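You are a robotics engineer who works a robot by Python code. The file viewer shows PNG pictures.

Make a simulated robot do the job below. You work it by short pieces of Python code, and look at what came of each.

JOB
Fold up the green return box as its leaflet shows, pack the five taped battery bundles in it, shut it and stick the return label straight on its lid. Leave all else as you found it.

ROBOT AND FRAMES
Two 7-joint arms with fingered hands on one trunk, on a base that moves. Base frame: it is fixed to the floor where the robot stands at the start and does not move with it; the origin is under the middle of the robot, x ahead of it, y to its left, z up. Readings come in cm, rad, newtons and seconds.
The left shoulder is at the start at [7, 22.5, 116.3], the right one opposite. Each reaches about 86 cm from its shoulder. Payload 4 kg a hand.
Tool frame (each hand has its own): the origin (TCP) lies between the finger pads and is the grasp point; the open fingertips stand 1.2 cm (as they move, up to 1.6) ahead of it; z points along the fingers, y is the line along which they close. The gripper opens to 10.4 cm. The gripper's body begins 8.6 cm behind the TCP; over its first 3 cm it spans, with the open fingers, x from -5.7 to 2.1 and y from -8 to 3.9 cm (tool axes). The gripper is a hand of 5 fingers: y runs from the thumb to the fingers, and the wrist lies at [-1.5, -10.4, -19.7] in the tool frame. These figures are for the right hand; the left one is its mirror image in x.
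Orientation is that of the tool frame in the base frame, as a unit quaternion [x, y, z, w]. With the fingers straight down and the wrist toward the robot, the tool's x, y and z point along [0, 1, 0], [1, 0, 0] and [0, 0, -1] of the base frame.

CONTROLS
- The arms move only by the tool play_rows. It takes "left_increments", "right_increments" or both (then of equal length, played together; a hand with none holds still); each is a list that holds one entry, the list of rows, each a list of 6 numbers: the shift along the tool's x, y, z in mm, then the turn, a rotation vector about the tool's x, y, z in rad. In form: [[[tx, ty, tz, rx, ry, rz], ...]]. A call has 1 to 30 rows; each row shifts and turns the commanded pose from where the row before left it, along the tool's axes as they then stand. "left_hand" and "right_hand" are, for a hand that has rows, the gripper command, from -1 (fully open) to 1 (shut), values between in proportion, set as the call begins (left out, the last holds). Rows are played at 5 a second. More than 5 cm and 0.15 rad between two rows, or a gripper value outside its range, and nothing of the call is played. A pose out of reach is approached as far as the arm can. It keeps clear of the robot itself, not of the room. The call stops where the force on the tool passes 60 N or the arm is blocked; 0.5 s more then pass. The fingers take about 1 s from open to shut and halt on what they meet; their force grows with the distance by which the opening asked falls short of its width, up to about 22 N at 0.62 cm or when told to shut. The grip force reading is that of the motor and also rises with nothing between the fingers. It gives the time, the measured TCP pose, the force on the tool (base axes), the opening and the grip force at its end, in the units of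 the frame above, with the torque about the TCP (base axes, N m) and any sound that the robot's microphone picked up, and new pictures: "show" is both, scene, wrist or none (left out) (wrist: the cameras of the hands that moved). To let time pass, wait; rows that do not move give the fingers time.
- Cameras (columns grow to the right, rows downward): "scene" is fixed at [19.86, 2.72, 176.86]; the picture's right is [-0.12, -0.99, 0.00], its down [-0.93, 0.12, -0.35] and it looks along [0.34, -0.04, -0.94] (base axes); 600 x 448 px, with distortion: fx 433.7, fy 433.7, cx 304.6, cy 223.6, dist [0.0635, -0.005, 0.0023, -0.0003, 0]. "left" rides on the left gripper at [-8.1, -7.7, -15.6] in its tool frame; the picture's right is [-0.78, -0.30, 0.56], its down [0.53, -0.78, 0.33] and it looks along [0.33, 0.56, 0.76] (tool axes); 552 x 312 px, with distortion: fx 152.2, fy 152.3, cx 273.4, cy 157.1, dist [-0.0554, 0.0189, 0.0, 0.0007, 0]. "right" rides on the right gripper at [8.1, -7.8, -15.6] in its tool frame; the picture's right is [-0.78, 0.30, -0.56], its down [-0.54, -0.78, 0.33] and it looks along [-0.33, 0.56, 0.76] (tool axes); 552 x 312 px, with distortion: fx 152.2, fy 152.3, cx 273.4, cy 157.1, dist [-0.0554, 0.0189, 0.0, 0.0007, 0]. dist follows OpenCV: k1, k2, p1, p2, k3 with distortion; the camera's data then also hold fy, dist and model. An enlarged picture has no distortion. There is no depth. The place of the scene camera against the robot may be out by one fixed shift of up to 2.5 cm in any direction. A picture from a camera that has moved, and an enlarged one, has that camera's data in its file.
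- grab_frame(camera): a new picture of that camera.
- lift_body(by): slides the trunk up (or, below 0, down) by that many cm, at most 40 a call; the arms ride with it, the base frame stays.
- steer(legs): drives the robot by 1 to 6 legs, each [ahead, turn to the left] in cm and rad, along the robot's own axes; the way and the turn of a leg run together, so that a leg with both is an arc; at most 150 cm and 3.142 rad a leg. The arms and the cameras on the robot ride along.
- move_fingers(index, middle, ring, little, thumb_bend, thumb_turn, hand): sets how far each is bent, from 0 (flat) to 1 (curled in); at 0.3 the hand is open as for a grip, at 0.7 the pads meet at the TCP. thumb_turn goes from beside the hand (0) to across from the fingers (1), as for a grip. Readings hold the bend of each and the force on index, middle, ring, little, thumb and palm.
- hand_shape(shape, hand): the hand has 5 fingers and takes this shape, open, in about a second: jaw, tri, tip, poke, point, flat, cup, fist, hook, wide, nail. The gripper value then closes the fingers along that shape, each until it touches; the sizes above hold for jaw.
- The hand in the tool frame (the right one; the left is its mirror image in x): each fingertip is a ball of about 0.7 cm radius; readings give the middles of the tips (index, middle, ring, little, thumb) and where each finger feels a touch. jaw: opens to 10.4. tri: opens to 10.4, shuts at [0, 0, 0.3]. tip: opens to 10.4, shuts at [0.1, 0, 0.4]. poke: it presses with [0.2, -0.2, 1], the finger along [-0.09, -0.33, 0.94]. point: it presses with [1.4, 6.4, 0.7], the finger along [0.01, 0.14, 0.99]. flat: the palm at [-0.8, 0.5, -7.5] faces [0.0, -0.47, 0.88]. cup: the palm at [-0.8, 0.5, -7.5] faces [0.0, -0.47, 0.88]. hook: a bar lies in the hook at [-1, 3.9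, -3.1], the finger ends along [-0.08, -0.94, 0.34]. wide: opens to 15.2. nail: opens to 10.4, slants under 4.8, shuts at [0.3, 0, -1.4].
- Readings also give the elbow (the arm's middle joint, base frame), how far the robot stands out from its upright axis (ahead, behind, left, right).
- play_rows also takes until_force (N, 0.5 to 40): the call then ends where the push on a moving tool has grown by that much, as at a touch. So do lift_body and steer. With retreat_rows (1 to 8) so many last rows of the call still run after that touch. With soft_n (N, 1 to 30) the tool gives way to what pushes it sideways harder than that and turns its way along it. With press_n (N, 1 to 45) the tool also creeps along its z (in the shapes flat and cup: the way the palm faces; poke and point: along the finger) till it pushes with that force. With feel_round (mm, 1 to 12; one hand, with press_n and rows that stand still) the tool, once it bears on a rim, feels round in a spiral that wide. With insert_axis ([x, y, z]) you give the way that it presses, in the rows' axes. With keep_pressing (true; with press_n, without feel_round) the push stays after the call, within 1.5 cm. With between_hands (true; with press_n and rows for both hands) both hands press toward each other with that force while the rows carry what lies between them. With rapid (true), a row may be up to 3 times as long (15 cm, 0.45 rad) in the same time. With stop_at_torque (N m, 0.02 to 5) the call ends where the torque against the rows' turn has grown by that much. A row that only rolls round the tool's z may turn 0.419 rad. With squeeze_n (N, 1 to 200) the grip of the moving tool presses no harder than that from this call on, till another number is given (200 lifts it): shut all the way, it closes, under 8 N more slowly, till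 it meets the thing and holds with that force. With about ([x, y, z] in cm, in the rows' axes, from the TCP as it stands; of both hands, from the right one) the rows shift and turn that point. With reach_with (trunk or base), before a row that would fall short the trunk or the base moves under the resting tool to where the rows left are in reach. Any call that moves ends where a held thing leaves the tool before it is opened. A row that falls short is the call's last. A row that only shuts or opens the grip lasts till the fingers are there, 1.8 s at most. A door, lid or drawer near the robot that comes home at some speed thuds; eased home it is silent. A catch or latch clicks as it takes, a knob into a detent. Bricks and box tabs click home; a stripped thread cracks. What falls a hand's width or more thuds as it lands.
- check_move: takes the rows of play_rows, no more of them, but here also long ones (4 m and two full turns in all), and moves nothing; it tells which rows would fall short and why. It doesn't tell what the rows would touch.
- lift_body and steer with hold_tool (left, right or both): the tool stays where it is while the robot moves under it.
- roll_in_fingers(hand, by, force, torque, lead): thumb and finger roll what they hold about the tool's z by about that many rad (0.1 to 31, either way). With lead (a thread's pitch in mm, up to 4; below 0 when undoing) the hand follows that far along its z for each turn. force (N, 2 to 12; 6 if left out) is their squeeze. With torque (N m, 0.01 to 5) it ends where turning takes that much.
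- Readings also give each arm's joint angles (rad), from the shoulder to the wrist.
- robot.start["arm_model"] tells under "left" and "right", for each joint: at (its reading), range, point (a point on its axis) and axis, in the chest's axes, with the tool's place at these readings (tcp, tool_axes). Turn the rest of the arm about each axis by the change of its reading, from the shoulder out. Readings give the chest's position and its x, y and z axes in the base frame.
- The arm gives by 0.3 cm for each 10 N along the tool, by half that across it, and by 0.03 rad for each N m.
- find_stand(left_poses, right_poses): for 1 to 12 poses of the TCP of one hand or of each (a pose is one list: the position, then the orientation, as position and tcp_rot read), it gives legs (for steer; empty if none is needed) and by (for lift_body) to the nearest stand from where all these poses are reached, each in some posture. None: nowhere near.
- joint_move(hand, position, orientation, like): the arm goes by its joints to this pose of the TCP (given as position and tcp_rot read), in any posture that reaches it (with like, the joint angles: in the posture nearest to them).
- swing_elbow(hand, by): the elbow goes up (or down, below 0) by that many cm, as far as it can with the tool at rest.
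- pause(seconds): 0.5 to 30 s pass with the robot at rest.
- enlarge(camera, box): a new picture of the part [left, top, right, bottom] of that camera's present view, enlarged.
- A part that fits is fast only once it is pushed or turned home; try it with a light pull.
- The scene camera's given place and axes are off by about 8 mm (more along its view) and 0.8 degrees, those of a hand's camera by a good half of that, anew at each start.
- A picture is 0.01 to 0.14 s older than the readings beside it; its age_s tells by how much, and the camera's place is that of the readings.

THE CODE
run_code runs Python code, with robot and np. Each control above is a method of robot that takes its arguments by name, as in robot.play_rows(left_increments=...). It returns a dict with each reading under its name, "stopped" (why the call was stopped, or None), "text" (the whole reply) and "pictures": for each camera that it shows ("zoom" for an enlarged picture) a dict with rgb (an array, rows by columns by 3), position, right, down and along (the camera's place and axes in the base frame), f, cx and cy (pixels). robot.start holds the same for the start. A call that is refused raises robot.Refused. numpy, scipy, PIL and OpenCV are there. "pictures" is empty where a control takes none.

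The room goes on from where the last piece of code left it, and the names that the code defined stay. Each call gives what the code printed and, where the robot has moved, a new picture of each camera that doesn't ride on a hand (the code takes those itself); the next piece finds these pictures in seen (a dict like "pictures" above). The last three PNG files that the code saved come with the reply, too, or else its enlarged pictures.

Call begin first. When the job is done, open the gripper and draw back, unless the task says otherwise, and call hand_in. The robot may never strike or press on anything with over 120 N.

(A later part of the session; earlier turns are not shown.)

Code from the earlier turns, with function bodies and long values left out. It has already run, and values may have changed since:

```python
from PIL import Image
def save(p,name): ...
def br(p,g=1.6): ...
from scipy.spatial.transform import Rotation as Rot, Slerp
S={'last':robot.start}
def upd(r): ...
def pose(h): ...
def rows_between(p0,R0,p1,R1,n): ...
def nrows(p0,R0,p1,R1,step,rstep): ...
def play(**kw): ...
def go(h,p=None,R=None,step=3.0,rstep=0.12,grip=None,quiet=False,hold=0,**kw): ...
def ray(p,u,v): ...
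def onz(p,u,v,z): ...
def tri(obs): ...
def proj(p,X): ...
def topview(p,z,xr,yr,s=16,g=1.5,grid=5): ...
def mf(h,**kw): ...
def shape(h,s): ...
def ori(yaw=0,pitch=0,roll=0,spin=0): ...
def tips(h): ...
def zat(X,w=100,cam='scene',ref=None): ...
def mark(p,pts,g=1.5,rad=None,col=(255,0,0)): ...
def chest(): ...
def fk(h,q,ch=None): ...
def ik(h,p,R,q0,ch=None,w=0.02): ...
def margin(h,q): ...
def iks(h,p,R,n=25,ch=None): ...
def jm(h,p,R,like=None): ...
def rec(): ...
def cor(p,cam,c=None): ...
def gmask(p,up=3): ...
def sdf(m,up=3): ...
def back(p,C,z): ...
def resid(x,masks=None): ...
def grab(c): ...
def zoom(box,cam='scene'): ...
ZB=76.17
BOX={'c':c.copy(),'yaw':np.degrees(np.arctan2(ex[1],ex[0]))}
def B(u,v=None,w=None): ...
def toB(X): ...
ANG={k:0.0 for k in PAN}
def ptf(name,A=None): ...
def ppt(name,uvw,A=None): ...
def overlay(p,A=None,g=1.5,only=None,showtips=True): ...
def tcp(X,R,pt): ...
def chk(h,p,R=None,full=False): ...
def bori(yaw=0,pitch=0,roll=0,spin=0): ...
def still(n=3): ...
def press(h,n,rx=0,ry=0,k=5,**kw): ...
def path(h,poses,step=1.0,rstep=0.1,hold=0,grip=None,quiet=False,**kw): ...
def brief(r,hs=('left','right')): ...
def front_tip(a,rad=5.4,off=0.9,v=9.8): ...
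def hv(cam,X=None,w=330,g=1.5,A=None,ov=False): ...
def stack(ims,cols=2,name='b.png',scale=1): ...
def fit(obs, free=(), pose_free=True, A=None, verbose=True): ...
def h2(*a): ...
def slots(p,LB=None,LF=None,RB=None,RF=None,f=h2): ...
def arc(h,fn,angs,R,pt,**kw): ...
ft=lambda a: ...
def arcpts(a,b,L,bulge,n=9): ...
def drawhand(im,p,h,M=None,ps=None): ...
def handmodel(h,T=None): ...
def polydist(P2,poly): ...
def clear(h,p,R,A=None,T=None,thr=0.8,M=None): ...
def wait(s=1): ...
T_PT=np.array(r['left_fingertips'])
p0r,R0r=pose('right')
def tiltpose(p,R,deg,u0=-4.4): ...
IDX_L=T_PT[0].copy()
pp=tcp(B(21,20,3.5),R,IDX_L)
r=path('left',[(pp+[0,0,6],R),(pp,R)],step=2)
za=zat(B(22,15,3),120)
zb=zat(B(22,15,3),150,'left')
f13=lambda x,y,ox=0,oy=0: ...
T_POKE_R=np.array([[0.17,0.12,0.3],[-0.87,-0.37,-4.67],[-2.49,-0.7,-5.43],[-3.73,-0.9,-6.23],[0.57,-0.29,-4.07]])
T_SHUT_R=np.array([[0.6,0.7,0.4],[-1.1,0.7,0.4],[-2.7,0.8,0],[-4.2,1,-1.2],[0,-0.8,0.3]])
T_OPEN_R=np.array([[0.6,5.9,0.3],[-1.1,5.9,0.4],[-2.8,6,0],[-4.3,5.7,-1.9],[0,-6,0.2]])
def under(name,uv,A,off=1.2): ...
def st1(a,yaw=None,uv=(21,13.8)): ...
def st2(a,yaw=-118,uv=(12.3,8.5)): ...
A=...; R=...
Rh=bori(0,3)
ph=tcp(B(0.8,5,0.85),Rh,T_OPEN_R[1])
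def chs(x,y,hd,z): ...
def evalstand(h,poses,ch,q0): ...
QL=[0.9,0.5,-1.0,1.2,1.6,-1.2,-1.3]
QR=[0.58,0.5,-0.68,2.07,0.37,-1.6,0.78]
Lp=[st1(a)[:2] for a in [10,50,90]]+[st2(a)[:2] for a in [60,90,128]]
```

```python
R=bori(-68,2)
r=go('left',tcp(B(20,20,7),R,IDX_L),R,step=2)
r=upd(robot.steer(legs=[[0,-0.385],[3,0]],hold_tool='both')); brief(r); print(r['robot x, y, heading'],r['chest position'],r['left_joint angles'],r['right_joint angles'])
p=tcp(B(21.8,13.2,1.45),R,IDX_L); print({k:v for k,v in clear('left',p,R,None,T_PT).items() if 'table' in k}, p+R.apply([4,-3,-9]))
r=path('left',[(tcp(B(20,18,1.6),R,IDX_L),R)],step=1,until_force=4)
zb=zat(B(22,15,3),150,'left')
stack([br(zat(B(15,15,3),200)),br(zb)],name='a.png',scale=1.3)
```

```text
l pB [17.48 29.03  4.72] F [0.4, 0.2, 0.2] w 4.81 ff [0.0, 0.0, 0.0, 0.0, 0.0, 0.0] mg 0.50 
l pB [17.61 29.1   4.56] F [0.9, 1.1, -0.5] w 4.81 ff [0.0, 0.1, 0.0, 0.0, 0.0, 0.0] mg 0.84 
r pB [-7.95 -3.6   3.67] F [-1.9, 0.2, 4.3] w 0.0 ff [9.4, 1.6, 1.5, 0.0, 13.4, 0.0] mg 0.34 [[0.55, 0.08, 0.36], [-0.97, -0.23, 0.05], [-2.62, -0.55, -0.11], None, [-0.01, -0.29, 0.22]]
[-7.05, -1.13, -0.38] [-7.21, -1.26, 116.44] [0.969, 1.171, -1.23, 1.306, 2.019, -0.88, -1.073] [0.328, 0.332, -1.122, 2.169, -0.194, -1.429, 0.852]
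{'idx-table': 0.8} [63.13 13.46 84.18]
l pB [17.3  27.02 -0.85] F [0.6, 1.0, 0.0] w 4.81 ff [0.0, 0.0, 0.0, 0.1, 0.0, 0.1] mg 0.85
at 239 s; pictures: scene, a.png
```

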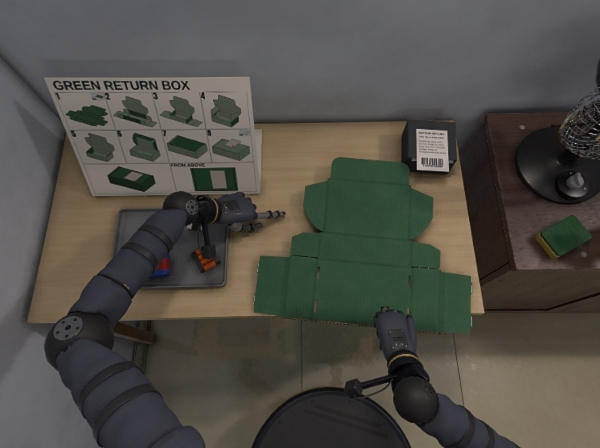

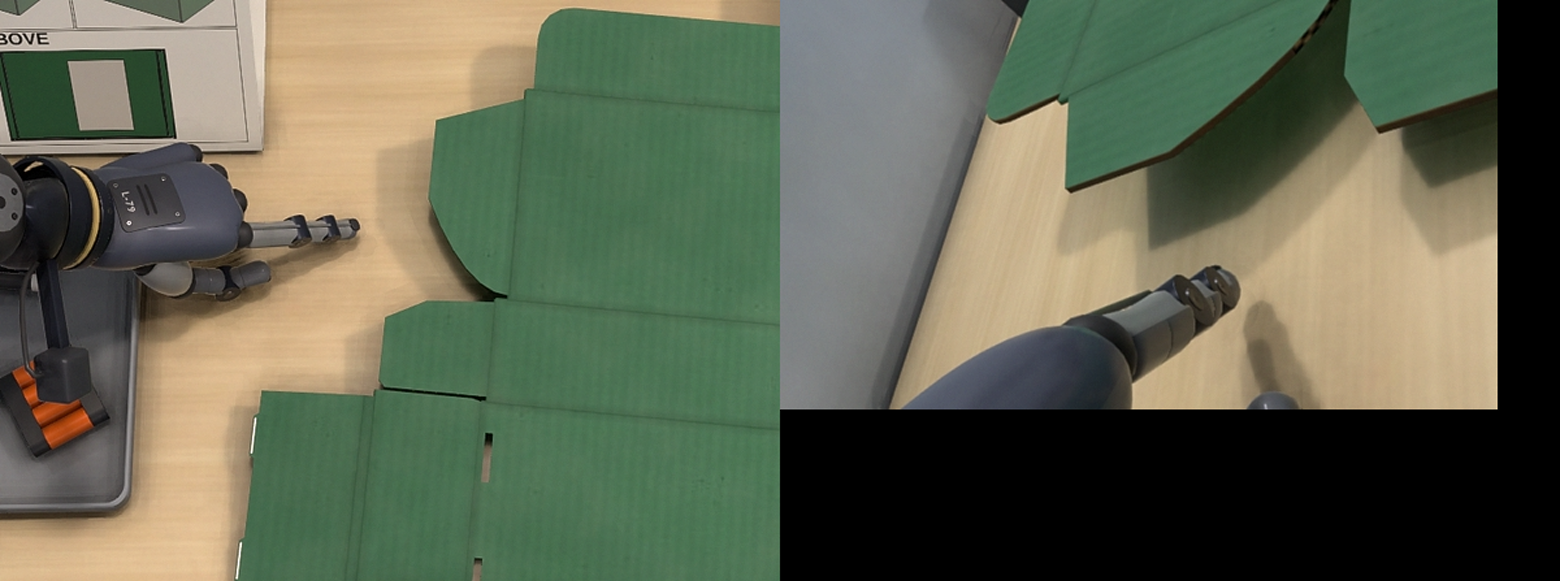

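```python
za=zat(B(15,15,3),200)
Xs=[]
for a,b in [((437,120),(1068,189)),((429,199),(1170,152)),((385,318),(1378,128))]:
    X,e=tri([(za,*f13(*a)),(zb,*f13(*b,780))]); print(toB(X),e); Xs.append(toB(X))
mid=(Xs[0]*0.4+Xs[1]*0.6)
r=path('left',[(tcp(B(mid[0],mid[1]-1.8,1.45),R,IDX_L),R)],step=0.6,until_force=4)
stack([br(zat(B(15,15,3),200)),hv('left',B(22,15,3),150)],name='a.png',scale=1.3)
```

```text
[26.49 11.93  3.46] [0.01, 0.01]
[21.3  12.56  2.97] [0.05, 0.05]
[13.62 15.39  2.12] [0.04, 0.04]
l pB [21.2  19.44 -0.63] F [0.2, -0.2, 0.2] w 5.27 ff [0.4, 0.0, 0.0, 0.1, 0.0, 0.0] mg 0.95 [[-1.36, 7.74, -5.08], None, None, None, None]
at 242 s; pictures: scene, a.png
```

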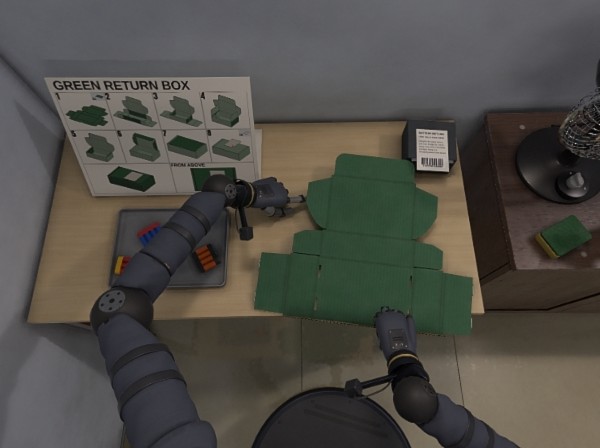

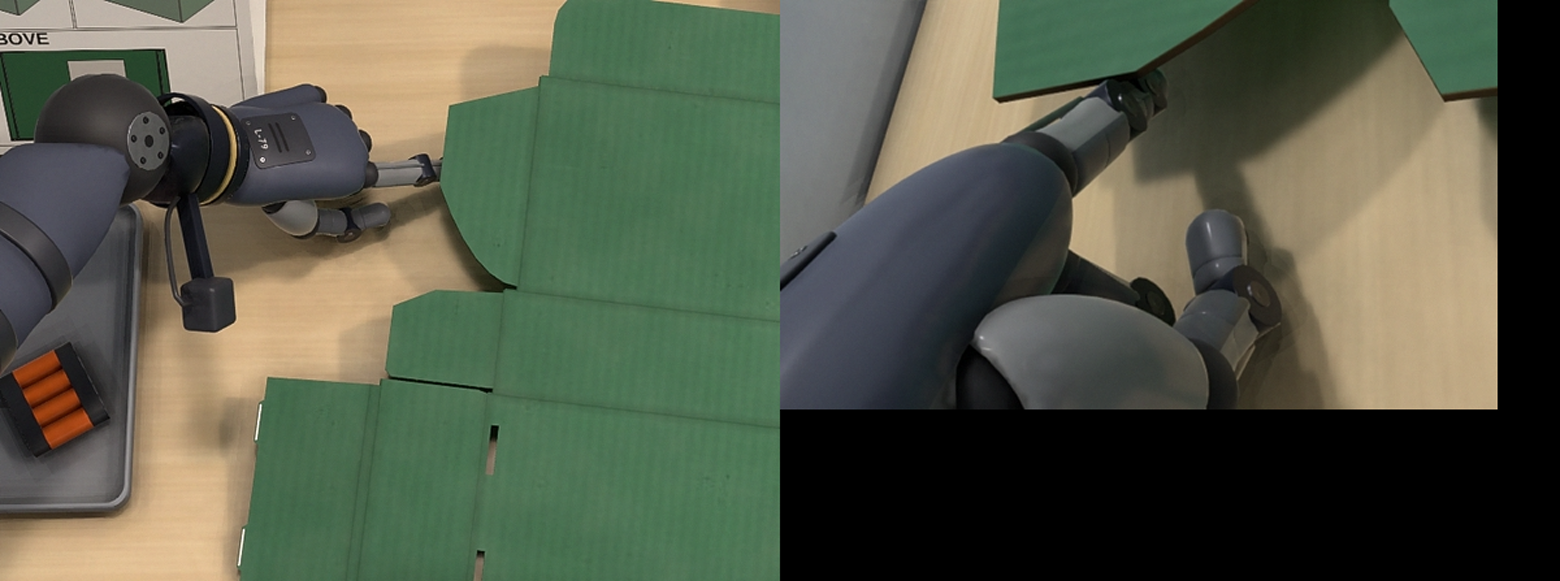

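```python
Rz=lambda d:Rot.from_euler('z',d,degrees=True)
pt,Rt=tiltpose(p0r,R0r,6)
r=path('right',[(pt,Rz(4)*Rt)],step=0.3,rstep=0.03,hold=1)
pt,Rt=tiltpose(p0r,R0r,2)
r=path('right',[(pt,Rz(7)*Rt)],step=0.3,rstep=0.03,hold=1); brief(r,('left',))
zz=zat(B(10,0,0),280)
stack([overlay(zz),hv('left',B(22,15,3),150),br(zat(B(30,-15,3),100))],name='a.png',scale=1.3)
```

```text
r pB [-7.73 -3.35  4.19] F [0.1, -0.5, 1.1] w 0.0 ff [11.3, 0.4, 0.0, 0.0, 11.8, 0.0] mg 0.37 [[0.6, 0.24, 0.51], [-0.89, -0.2, 0.23], None, None, [-0.06, -0.35, 0.33]]
r pB [-7.25 -3.44  4.08] F [-0.9, -0.5, -0.6] w 0.0 ff [12.0, 0.4, 0.0, 0.0, 12.8, 0.0] mg 0.41 [[0.65, 0.21, 0.54], [-0.93, -0.26, 0.12], None, None, [-0.06, -0.39, 0.21]]
l pB [21.2  19.44 -0.66] F [1.7, 0.5, 0.0] w 5.04 ff [0.7, 0.1, 0.0, 0.0, 0.0, 0.0] mg 0.95 [[-1.41, 7.55, -4.7], None, None, None, None]
at 245 s; pictures: scene, a.png
```

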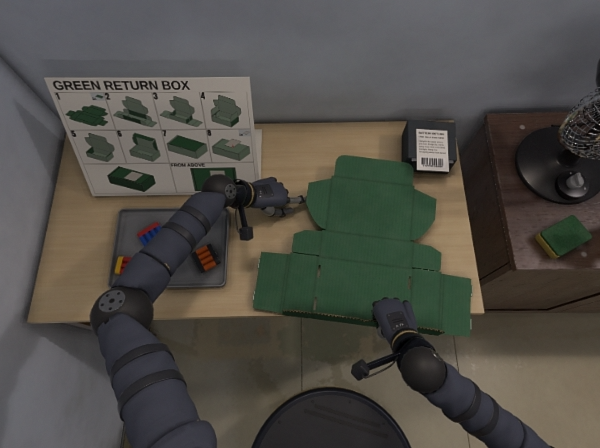

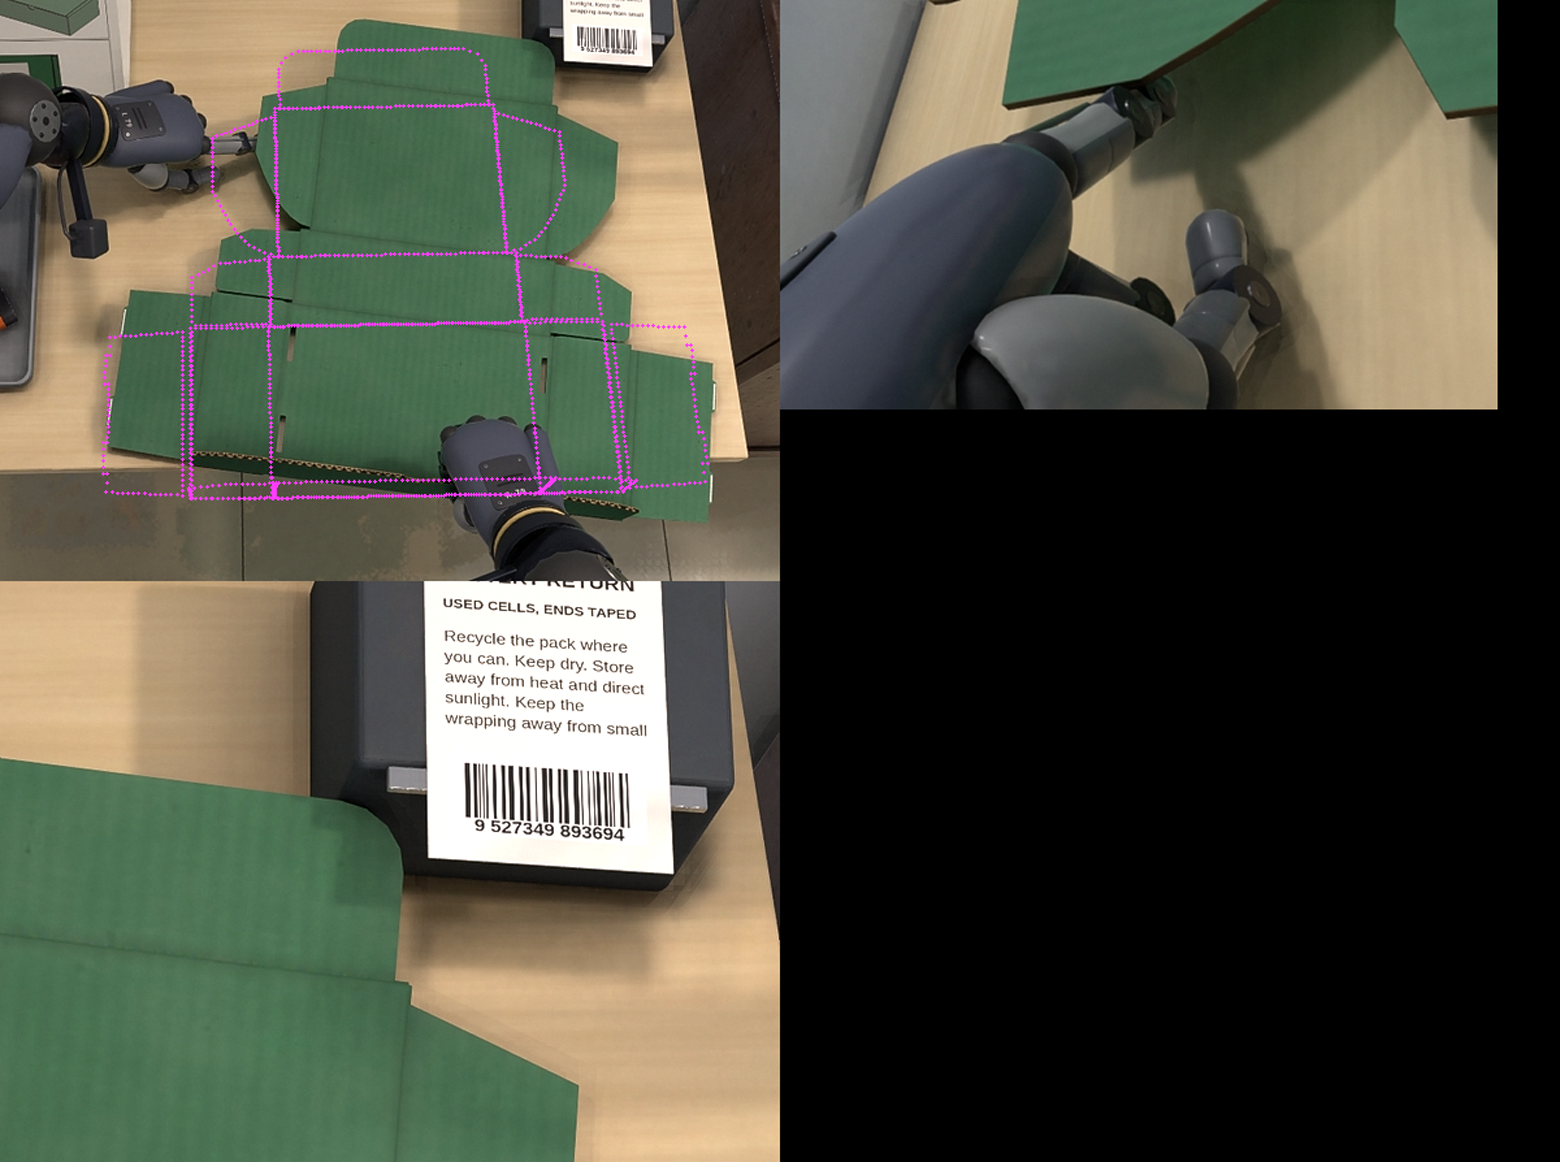

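```python
pl_,Rl_=pose('left')
r=path('left',[(pl_+[0,0.3,0.6],Rl_),(pl_+[0.2,1.8,0.9],Rl_)],step=0.25,hold=1); brief(r,('right',))
zz=zat(B(10,0,0),280)
stack([overlay(zz),hv('left',B(22,15,3),150)],name='a.png',scale=1.3)
```

```text
l pB [21.19 21.32  0.14] F [0.4, 1.4, -0.4] w 5.27 ff [0.7, 0.0, 0.0, 0.1, 0.0, 0.0] mg 0.93 [[-1.68, 9.56, -3.81], None, None, None, None]
r pB [-7.23 -3.45  4.08] F [-0.4, -0.5, 1.4] w 0.0 ff [11.7, 0.6, 0.0, 0.0, 13.0, 0.1] mg 0.41 [[0.56, 0.27, 0.45], [-0.96, -0.31, 0.15], None, None, [-0.2, -0.41, 0.31]]
at 248 s; pictures: scene, a.png
```

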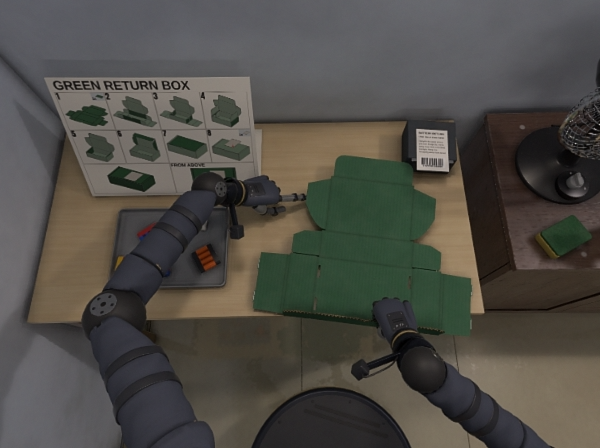

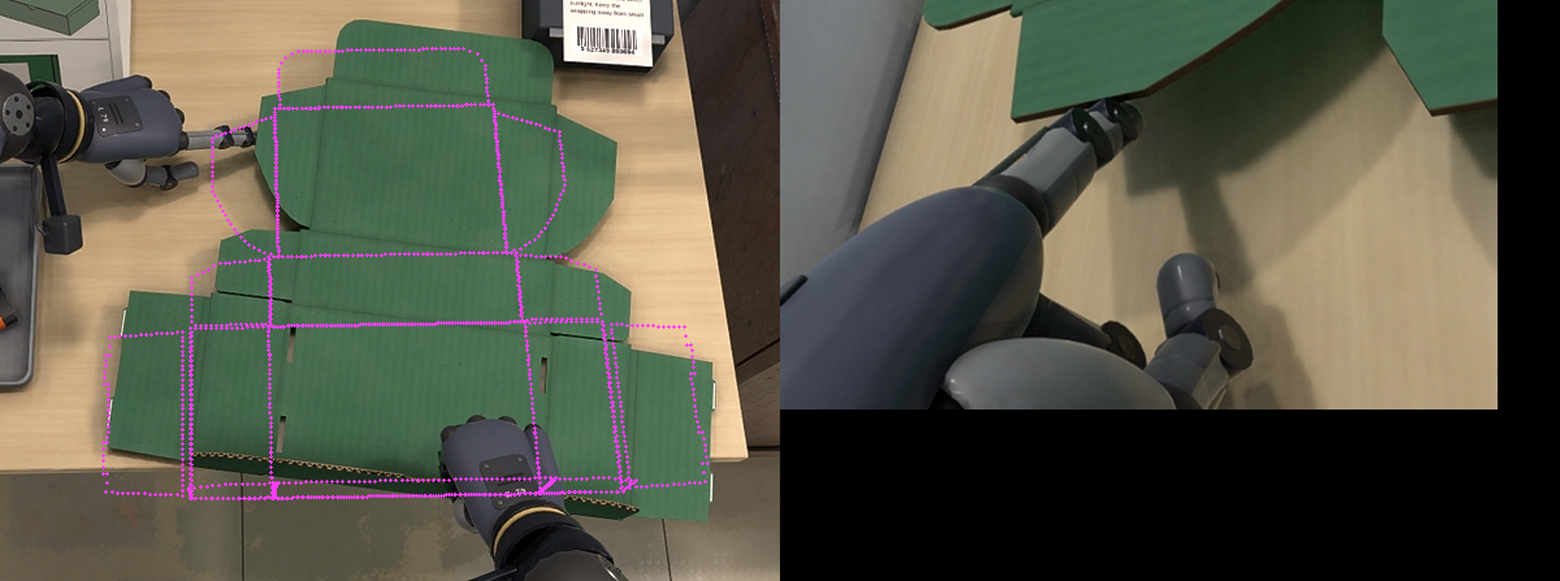

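```python
print(S['last']['left_fingertips'],S['last']['left_bend'])
pl_,Rl_=pose('left')
r=path('left',[(pl_+[0,-1.0,0.3],Rl_)],step=0.25,hold=1)
r=play(right_increments=still(4),right_hand=-1,squeeze_n=200); brief(r)
r=go('right',pose('right')[0]+[0,0,7],step=1.5)
zz=zat(B(3,0,0),240)
Image.fromarray(br(zz,1.6)).resize((1200,894)).save('a.png')
stack([hv('left',B(22,12,3),150),hv('right')],name='b.png',scale=1.3)
```

```text
[[-1.45, 9.85, -2.78], [0.99, -0.7, -5.81], [2.51, -1.03, -6.18], [3.76, -1.02, -6.67], [-1.84, 3.09, -2.68]] [0.0, 1.0, 1.0, 1.0, 0.99, 0.87]
l pB [21.21 20.22  0.45] F [0.0, -0.1, -0.8] w 5.32 ff [0.9, 0.0, 0.0, 0.0, 0.0, 0.1] mg 0.95 [[-1.75, 9.21, -3.92], None, None, None, None]
l pB [21.2  20.24  0.43] F [0.15, 0.29, -0.25] w 6.03 ff [0.3, 0.0, 0.0, 0.0, 0.0, 0.1] mg 0.95 [[-2.39, 10.66, -4.63], None, None, None, None]
r pB [-7.22 -3.44  4.05] F [0.03, -0.25, 0.05] w 10.3 ff [0.0, 0.0, 0.0, 0.0, 0.0, 0.1] mg 0.41 
r pB [-7.24 -3.48 11.01] F [-0.2, -0.2, -0.2] w 10.3 ff [0.0, 0.1, 0.0, 0.1, 0.0, 0.0] mg 0.26
at 254 s; pictures: scene, a.png, b.png
```

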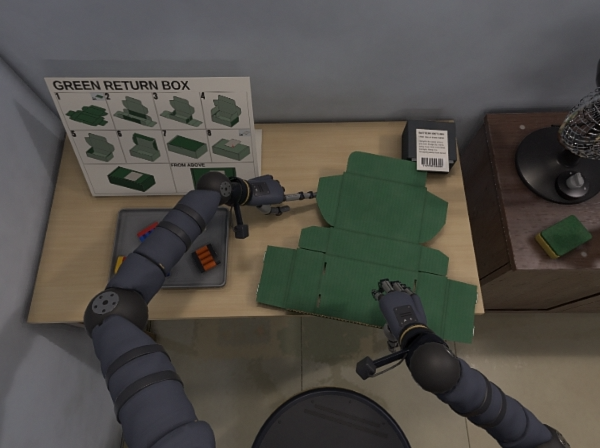

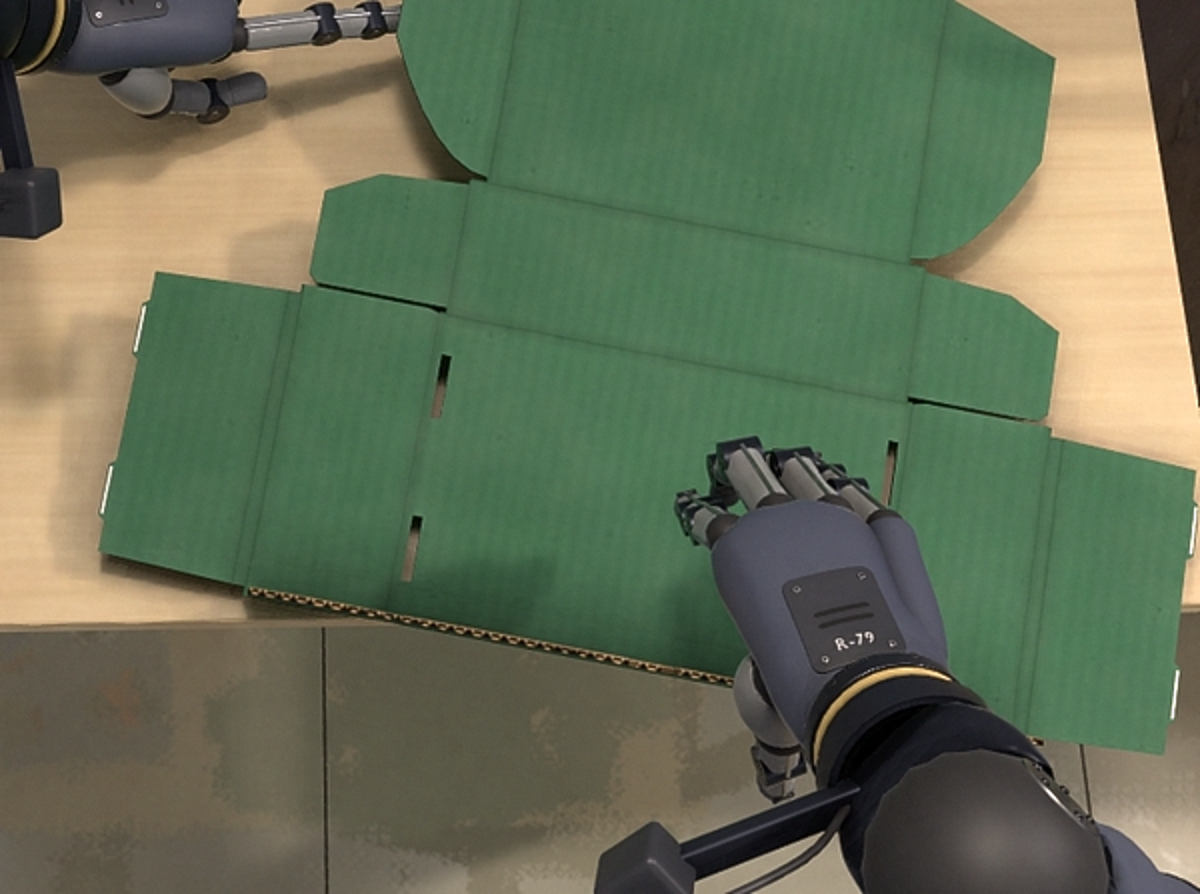

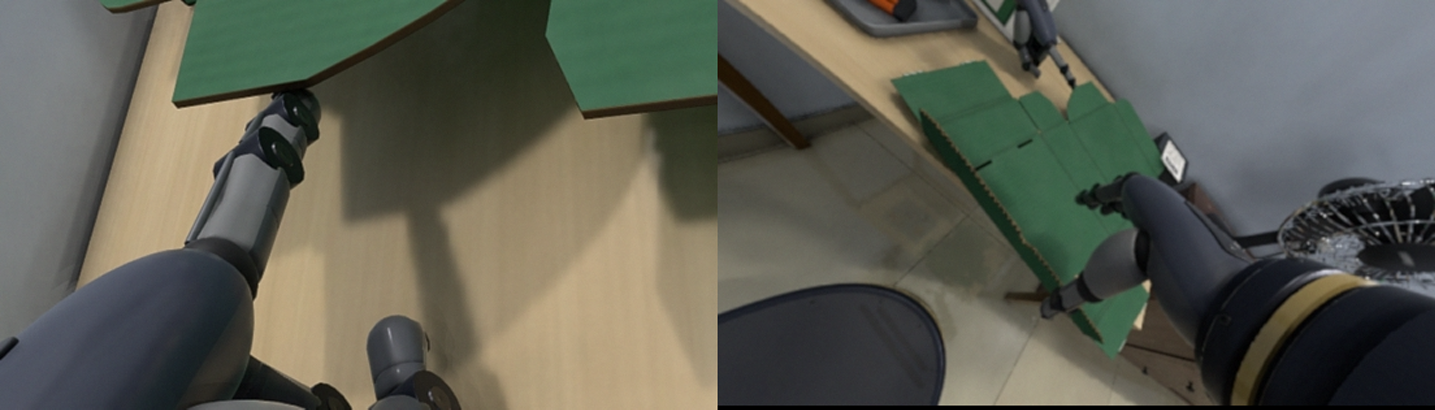

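```python
print(S['last']['left_fingertips'][0],S['last']['left_bend'])
pl_,Rl_=pose('left')
r=path('left',[(pl_+[0,0.6,-1.2],Rl_),(pl_+[-0.5,3,-1.4],Rl_),(pl_+[-4,4,8],Rl_)],step=0.5)
r=shape('left','flat'); r=wait(1.5); T_FLAT_L=np.array(r['left_fingertips']); print(T_FLAT_L)
zz=zat(B(8,-2,0),270)
Image.fromarray(br(zz,1.6)).resize((1200,894)).save('a.png')
z2=zoom([400,115,480,175]); Image.fromarray(br(z2,1.6)).save('b.png')
```

```text
[-2.12, 10.82, -4.62] [0.0, 1.0, 1.0, 1.0, 0.99, 0.87]
l pB [16.79 23.78  8.59] F [-0.3, -0.5, -0.1] w 7.28 ff [0.0, 0.0, 0.0, 0.1, 0.0, 0.0] mg 0.98 
[[-1.24  9.59 -2.42]
 [ 1.03 10.59 -1.89]
 [ 3.22  9.68 -2.36]
 [ 5.5   7.52 -3.76]
 [-3.97  5.54 -4.79]]
at 262 s; pictures: scene, a.png, b.png
```

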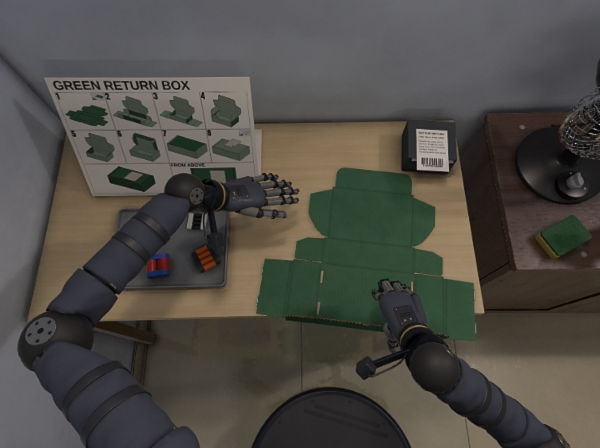

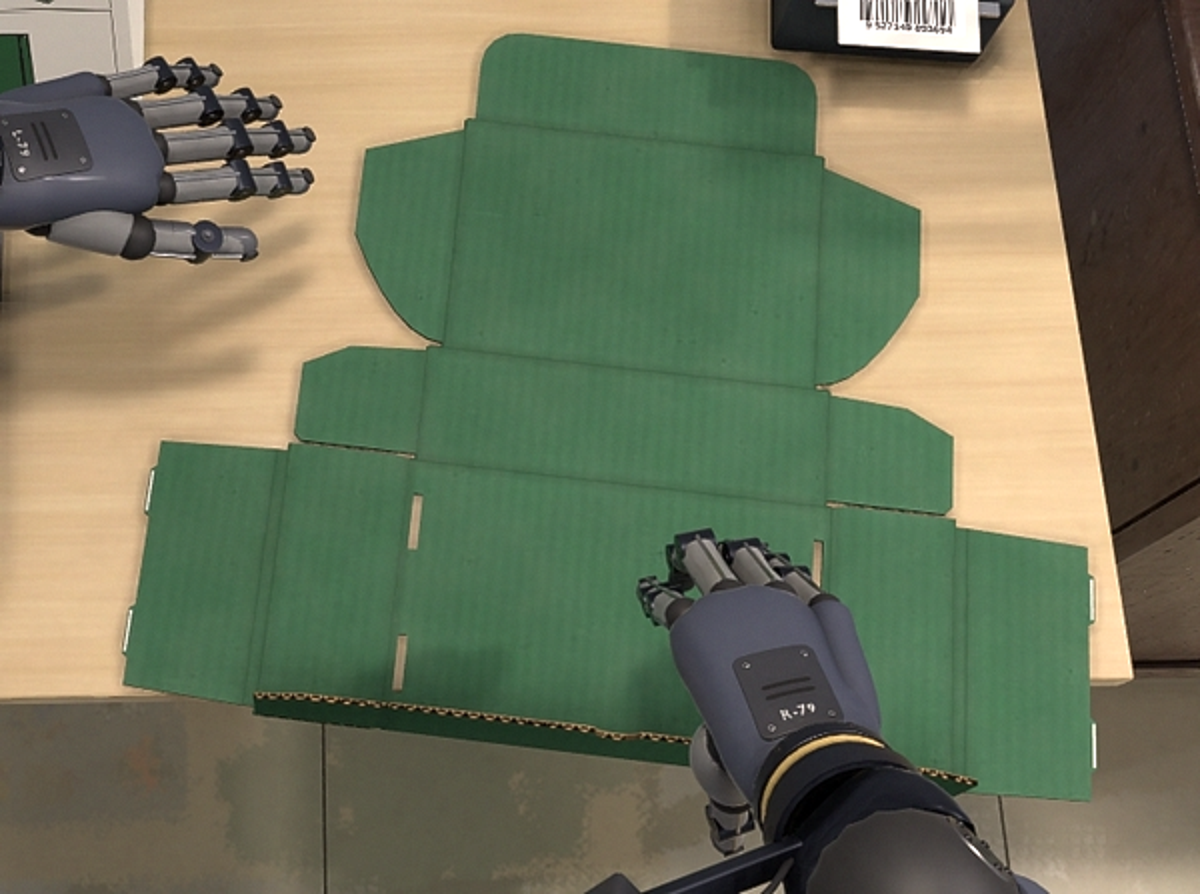

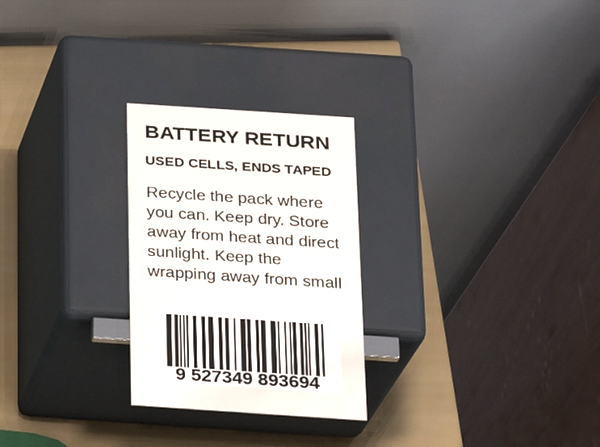

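```python
ANG['front']=94
fit(slots(zz,LB=((419,494),(413,549)),LF=((403,635),(397,690)),RB=((819,540),None))+[(zz,'siL',(6.55,24.7),h2(162,441)),(zz,'siR',(6.55,-24.7),h2(1087,548)),(zz,'siR',(-6.55,-24.7),h2(1091,800)),(zz,'front',(-13.5,0),h2(620,732))],free=['front'])
Rp=bori(80,1.2)
r=path('right',[(B(2,-1,9),Rp)],step=2)
r=go('right',B(2,-1,0.5),step=0.4,until_force=2)
r=press('right',5,k=4)
def moveto(h,c_new,yaw_new,n=5,step=0.4):
    p,R=pose(h); pB=toB(p); RB=Rz(-BOX['yaw'])*R
    BOX['c']=np.array([c_new[0],c_new[1],ZB]); BOX['yaw']=yaw_new
    return go(h,B(pB),Rz(yaw_new)*RB,step=step,rstep=0.015,press_n=n)
r=moveto('right',(39.0,-9.5),-5.0)
zz=zat(B(8,0,0),270)
Image.fromarray(overlay(zz)).resize((1200,894)).save('a.png')
```

```text
box [ 37.78 -12.61  76.17] -13.31 {'front': np.float64(94.3)} res [ 0.2  0.4  0.3 -0.1  0.7 -0.4  0.6  0.5  0.2  0.3  1.3  0.4 -0.4 -0.7
 -1.3 -0.1 -1.4 -0.1]
r pB [ 2.03 -1.03  8.89] F [-0.5, -0.4, 0.3] w 10.3 ff [0.0, 0.1, 0.1, 0.1, 0.1, 0.1] mg 0.65 
r pB [ 2.06 -1.12  1.21] F [0.1, -1.1, 1.1] w 10.3 ff [0.0, 0.7, 0.0, 0.1, 0.1, 0.0] mg 0.64 [None, [-1.1, 6.23, 1.19], None, None, None]
STOP stopped in row 21 (right hand): the force on the tool changed by as much as was asked; the commanded pose now 
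right [39.63, -14.03, 77.29] [0.3, -2.0, 4.6] [0.0, 3.8, 0.0, 0.0, 0.5, 0.0] None
r pB [ 2.   -0.97  1.09] F [-0.8, -1.2, 4.7] w 9.32 ff [0.0, 4.0, 0.0, 0.0, 0.6, 0.0] mg 0.53 [None, [-1.01, 6.18, 1.12], None, None, [0.01, -5.8, 0.81]]
at 275 s; pictures: scene, a.png
```

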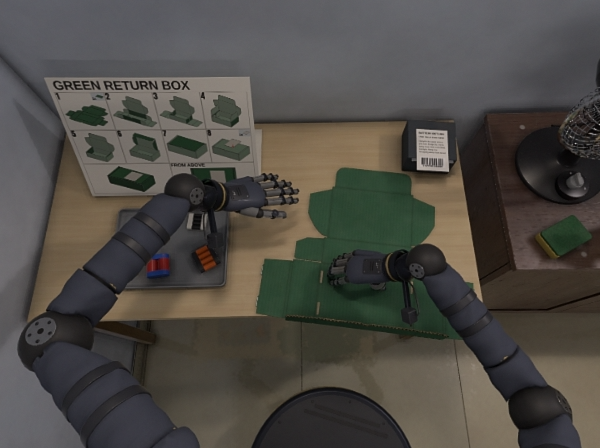

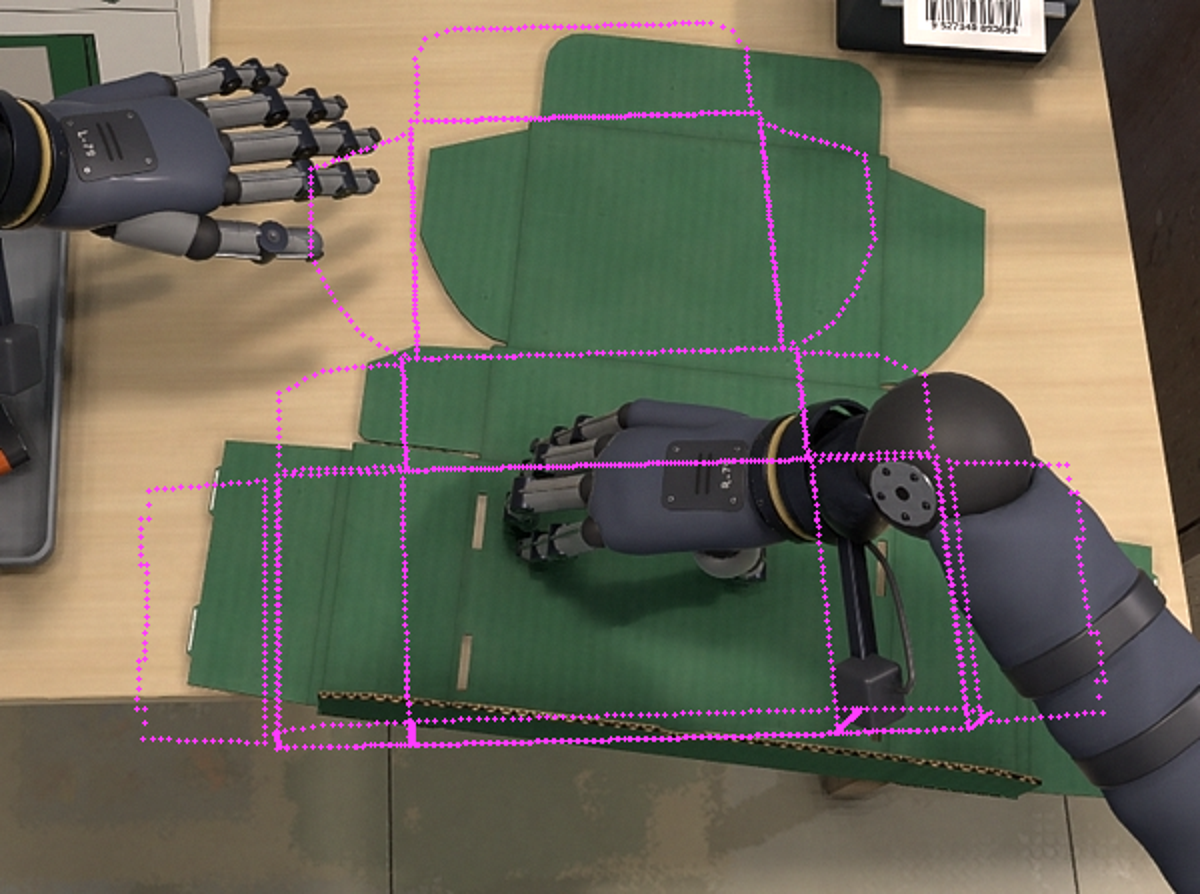

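```python
BOX['c']=np.array([37.78,-12.61,ZB]); BOX['yaw']=-13.31
def rows2(pl1,Rl1,pr1,Rr1,step=1.0,rstep=0.08,hold=0):
    (a,Ra),(b,Rb)=pose('left'),pose('right')
    n=max(nrows(a,Ra,np.array(pl1),Rl1,step,rstep),nrows(b,Rb,np.array(pr1),Rr1,step,rstep))
    return rows_between(a,Ra,np.array(pl1),Rl1,n)+[[0.]*6]*hold,rows_between(b,Rb,np.array(pr1),Rr1,n)+[[0.]*6]*hold
def go2(pl1,Rl1,pr1,Rr1,step=1.0,rstep=0.08,hold=0,**kw):
    L,Rr=rows2(pl1,Rl1,pr1,Rr1,step,rstep,hold)
    for i in range(0,len(L),30):
        r=play(left_increments=[L[i:i+30]],right_increments=[Rr[i:i+30]],**kw)
        if r['stopped']: break
    brief(r); return r
r=go('right',pose('right')[0]+[0,0,9],step=2)
r=go('right',B(-7.0,-3.5,11),bori(4,-1),grip=-0.2)
r=go('right',B(-7.05,-3.5,4.3),step=1.0)
r=play(right_increments=still(6),right_hand=1,squeeze_n=14); brief(r,('right',))
MID_L=T_FLAT_L[1]
R=bori(-60,15)
r=path('left',[(tcp(B(22,7,4),R,MID_L),R)],step=2)
r=path('left',[(tcp(B(22,7,0),R,MID_L),R)],step=0.3,until_force=2.5)
def moveto2(c_new,yaw_new,**kw):
    st=[(toB(pose(h)[0]),Rz(-BOX['yaw'])*pose(h)[1]) for h in ('left','right')]
    BOX['c']=np.array([c_new[0],c_new[1],ZB]); BOX['yaw']=yaw_new
    return go2(B(st[0][0]),Rz(yaw_new)*st[0][1],B(st[1][0]),Rz(yaw_new)*st[1][1],**kw)
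r=moveto2((39.0,-9.5),-5.0,step=0.5,rstep=0.02)
zz=zat(B(8,0,0),270)
Image.fromarray(overlay(zz)).resize((1200,894)).save('a.png')
```

```text
r pB [2.71 2.59 9.87] F [0.5, -0.6, 0.6] w 9.89 ff [0.0, 0.0, 0.0, 0.1, 0.1, 0.0] mg 0.54 
r pB [-7.16 -3.5  10.95] F [-0.1, -0.2, -0.3] w 6.3 ff [0.1, 0.0, 0.0, 0.1, 0.0, 0.1] mg 0.11 
r pB [-7.05 -3.49  4.42] F [0.2, 0.2, -0.9] w 6.3 ff [0.0, 0.0, 0.1, 0.0, 0.1, 0.0] mg 0.31 
r pB [-7.   -3.48  4.4 ] F [0.01, 0.19, 0.05] w 0.0 ff [8.2, 2.0, 2.4, 0.3, 12.6, 0.0] mg 0.31 [[0.48, -0.09, 0.41], [-1.09, -0.22, 0.29], [-2.68, -0.27, 0.11], None, [0.0, -0.34, 0.33]]
l pB [16.26 14.93 -0.64] F [-0.3, 0.2, 0.1] w 9.62 ff [0.0, 0.0, 0.1, 0.0, 0.0, 0.0] mg 0.91 
l pB [16.35 14.91 -4.04] F [1.2, 0.1, 1.9] w 9.62 ff [0.1, 1.8, 0.2, 0.0, 0.0, 0.0] mg 0.87 [None, [1.04, 10.59, -1.55], None, None, None]
STOP stopped in row 14 (left hand): the force on the tool changed by as much as was asked; the commanded pose now l
l pB [16.35 14.81 -4.12] F [-0.1, 0.3, 3.2] w 9.62 ff [0.0, 2.9, 0.0, 0.0, 0.0, 0.0] mg 0.88 [None, [1.01, 10.48, -1.47], None, None, None]
r pB [-7.12 -3.46  4.33] F [0.7, -0.7, -0.5] w 0.0 ff [9.9, 1.7, 1.1, 0.0, 12.5, 0.0] mg 0.40 [[0.8, 0.01, 0.44], [-1.04, -0.2, 0.32], [-2.66, -0.4, 0.02], None, [0.07, -0.45, 0.28]]
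at 295 s; pictures: scene, a.png
```

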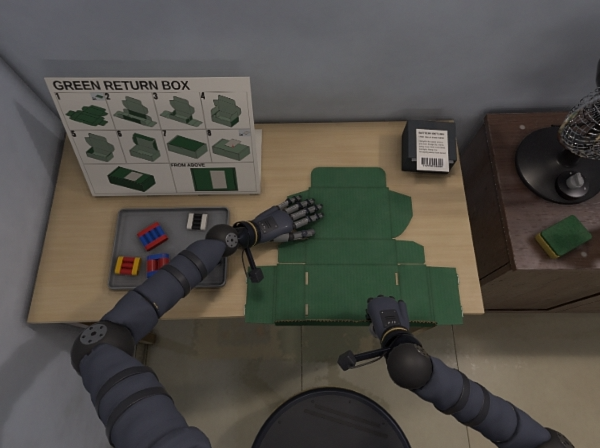

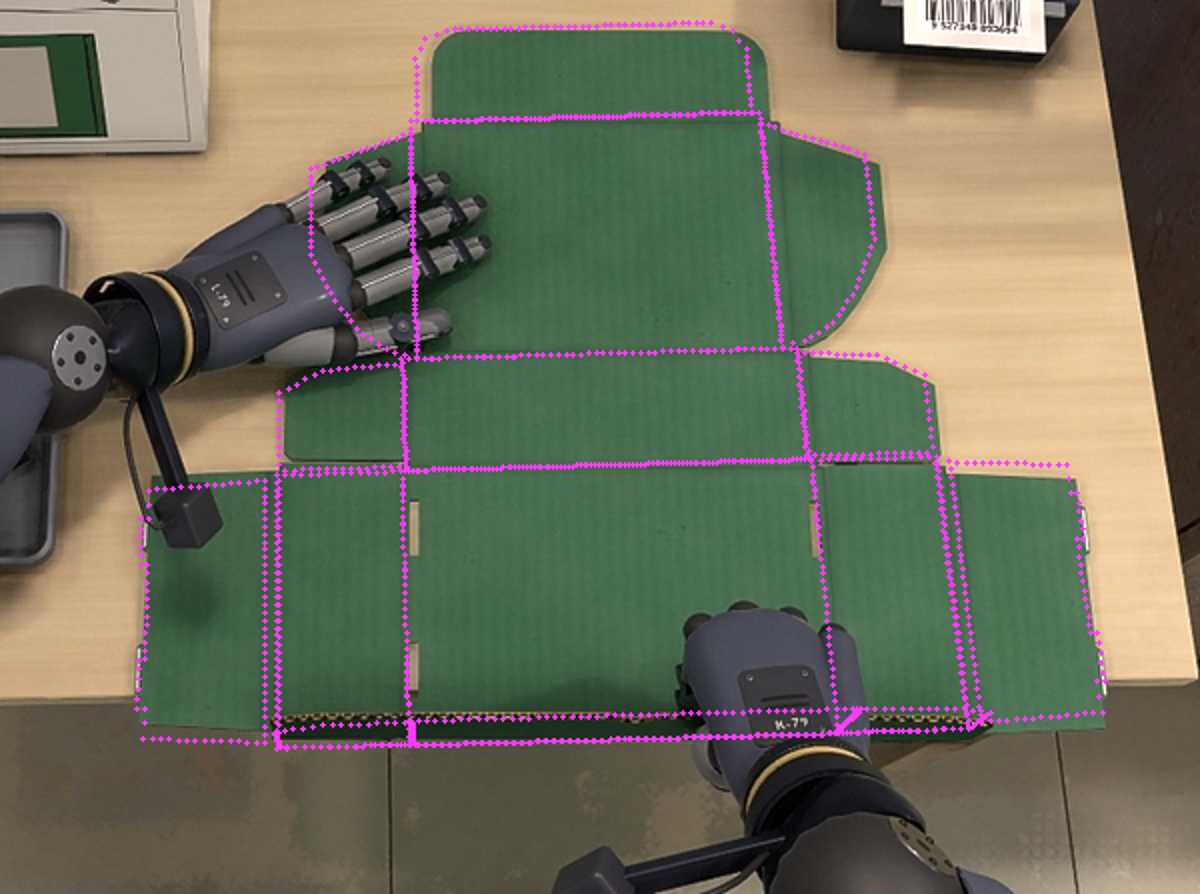

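```python
fit(slots(zz,LB=((414,502),(415,556)),LF=((414,644),(414,699)),RB=((814,504),(818,558)))+[(zz,'siL',(6.55,24.7),h2(152,476)),(zz,'siR',(6.55,-24.7),h2(1078,479)),(zz,'siR',(-6.55,-24.7),h2(1105,728))])
R=bori(-70,18)
r=path('left',[(pose('left')[0]+[0,0,3],None),(tcp(B(20,20,4),R,MID_L),R)],step=2)
p0r,R0r=pose('right')
r=path('right',[tiltpose(p0r,R0r,d,-4.7) for d in [4,8,12,15]],step=0.3,rstep=0.03,hold=2,until_force=12)
r=path('left',[(tcp(B(20.5,19,1.6),R,MID_L),R)],step=1,until_force=4)
za=zat(B(15,15,3),200); zb=zat(B(22,15,3),150,'left')
stack([br(za),br(zb)],name='a.png',scale=1.3)
```

```text
box [38.92 -9.65 76.17] -6.79 {} res [ 0.6 -0.  -0.   0.2  0.3 -0.7  0.3  0.4  0.2 -0.4  0.  -0.2  1.6  0.6
 -1.7  0.4 -1.2  0.2]
l pB [15.71 28.56 -0.92] F [0.3, -0.1, 0.2] w 9.62 ff [0.0, 0.0, 0.0, 0.0, 0.0, 0.1] mg 0.52 
r pB [-8.01 -3.51  3.86] F [-0.83, -0.38, 3.5] w 0.0 ff [9.7, 2.3, 1.6, 0.2, 13.3, 0.0] mg 0.36 [[0.79, -0.05, 0.38], [-0.99, -0.25, 0.25], [-2.7, -0.3, -0.03], None, [0.06, -0.39, 0.23]]
l pB [16.16 27.43 -3.45] F [0.9, -0.3, -0.2] w 9.62 ff [0.0, 0.0, 0.0, 0.0, 0.0, 0.1] mg 0.50
at 302 s; pictures: scene, a.png
```

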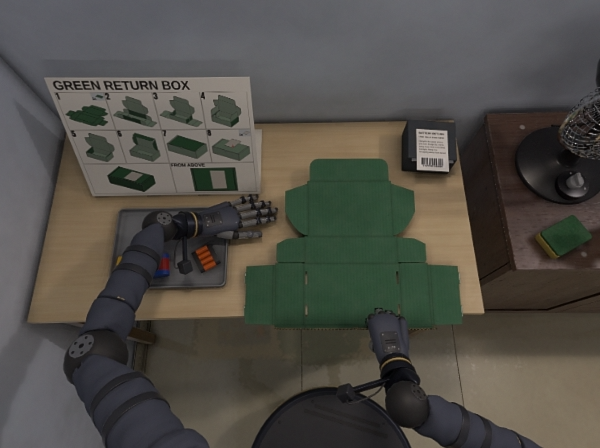

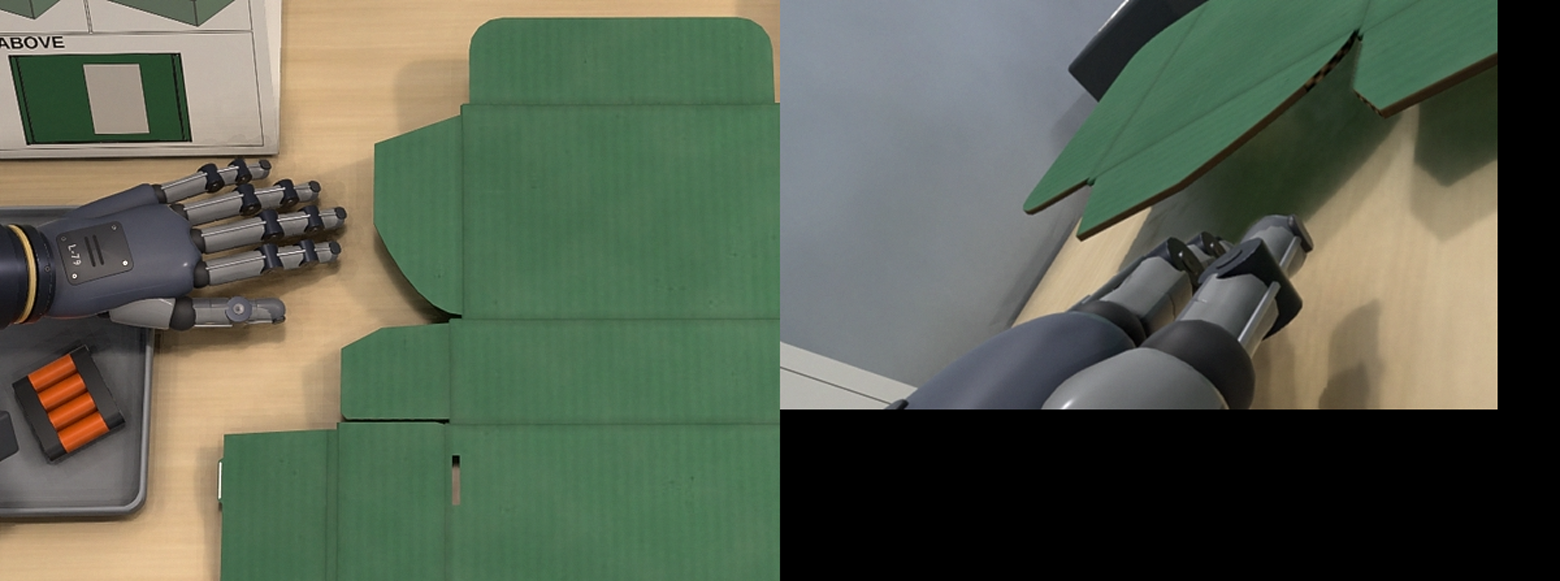

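```python
X,e=tri([(za,*f13(375,144)),(zb,*f13(1080,235,780))]); print(toB(X),e)
r=path('left',[(tcp(B(21.8,11.8,1.6),R,MID_L),R)],step=0.8,until_force=4)
r=path('right',[tiltpose(p0r,R0r,d,-4.7) for d in [10,5,1]],step=0.3,rstep=0.03,hold=1)
r=play(right_increments=still(4),right_hand=-1,squeeze_n=200); brief(r)
r=go('right',pose('right')[0]+[0,0,3.5],step=1.5)
Rh=bori(0,5); ph=tcp(B(0.3,4.5,0.85),Rh,T_OPEN_R[1]); print(ph,clear('right',ph,Rh,dict(ANG,back=130),T_OPEN_R,thr=1.0))
r=path('right',[(ph+[0,0,6],Rh)],step=1.5)
r=path('right',[(ph+[0,0,-0.3],Rh)],step=0.4,until_force=4)
zz=zat(B(8,0,0),270)
stack([overlay(zz),hv('left',B(22,12,3),150)],name='a.png',scale=1.3)
```

```text
[24.5  15.96  4.09] [0.1, 0.1]
l pB [17.66 20.47 -3.5 ] F [0.2, -0.4, -0.2] w 9.62 ff [0.5, 0.0, 0.1, 0.1, 0.0, 0.1] mg 0.62 [[-1.23, 7.4, -5.81], None, None, None, None]
r pB [-7.07 -3.67  4.26] F [0.2, -0.2, -0.2] w 0.0 ff [9.1, 2.1, 0.8, 0.0, 12.1, 0.0] mg 0.41 [[0.58, 0.0, 0.54], [-0.77, -0.2, 0.31], [-2.64, -0.34, 0.01], None, [0.01, -0.42, 0.34]]
l pB [17.71 20.25 -3.5 ] F [0.01, 0.09, -0.31] w 0.0 ff [0.0, 0.3, 0.0, 0.0, 0.1, 0.0] mg 0.63 [None, [0.81, 7.77, -6.01], None, None, None]
r pB [-7.08 -3.67  4.25] F [-0.14, 0.08, -0.05] w 9.77 ff [0.0, 0.1, 0.0, 0.1, 0.0, 0.0] mg 0.41 
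r pB [-7.09 -3.56  7.74] F [-0.1, -0.1, 0.8] w 9.77 ff [0.1, 0.0, 0.1, 0.0, 0.1, 0.1] mg 0.30 
[34.01 -3.42 76.9 ] {'idx-base': 0.1, 'mid-base': -0.0, 'ring-base': 0.4, 'mid-lid': 0.9, 'idx-table': 0.3, 'mid-table': 0.2, 'ring-table': 0.6}
r pB [-5.61  5.59  6.82] F [0.0, -0.4, -0.4] w 9.77 ff [0.1, 0.1, 0.0, 0.0, 0.1, 0.1] mg 0.28 
r pB [-5.51  5.68  1.18] F [0.6, 0.5, 1.7] w 9.76 ff [0.0, 1.3, 0.0, 0.0, 0.0, 0.1] mg 0.41 [None, [-0.89, 6.17, 1.1], None, None, None]
STOP stopped in row 16 (right hand): the force on the tool changed by as much as was asked; the commanded pose now
at 322 s; pictures: scene, a.png
```

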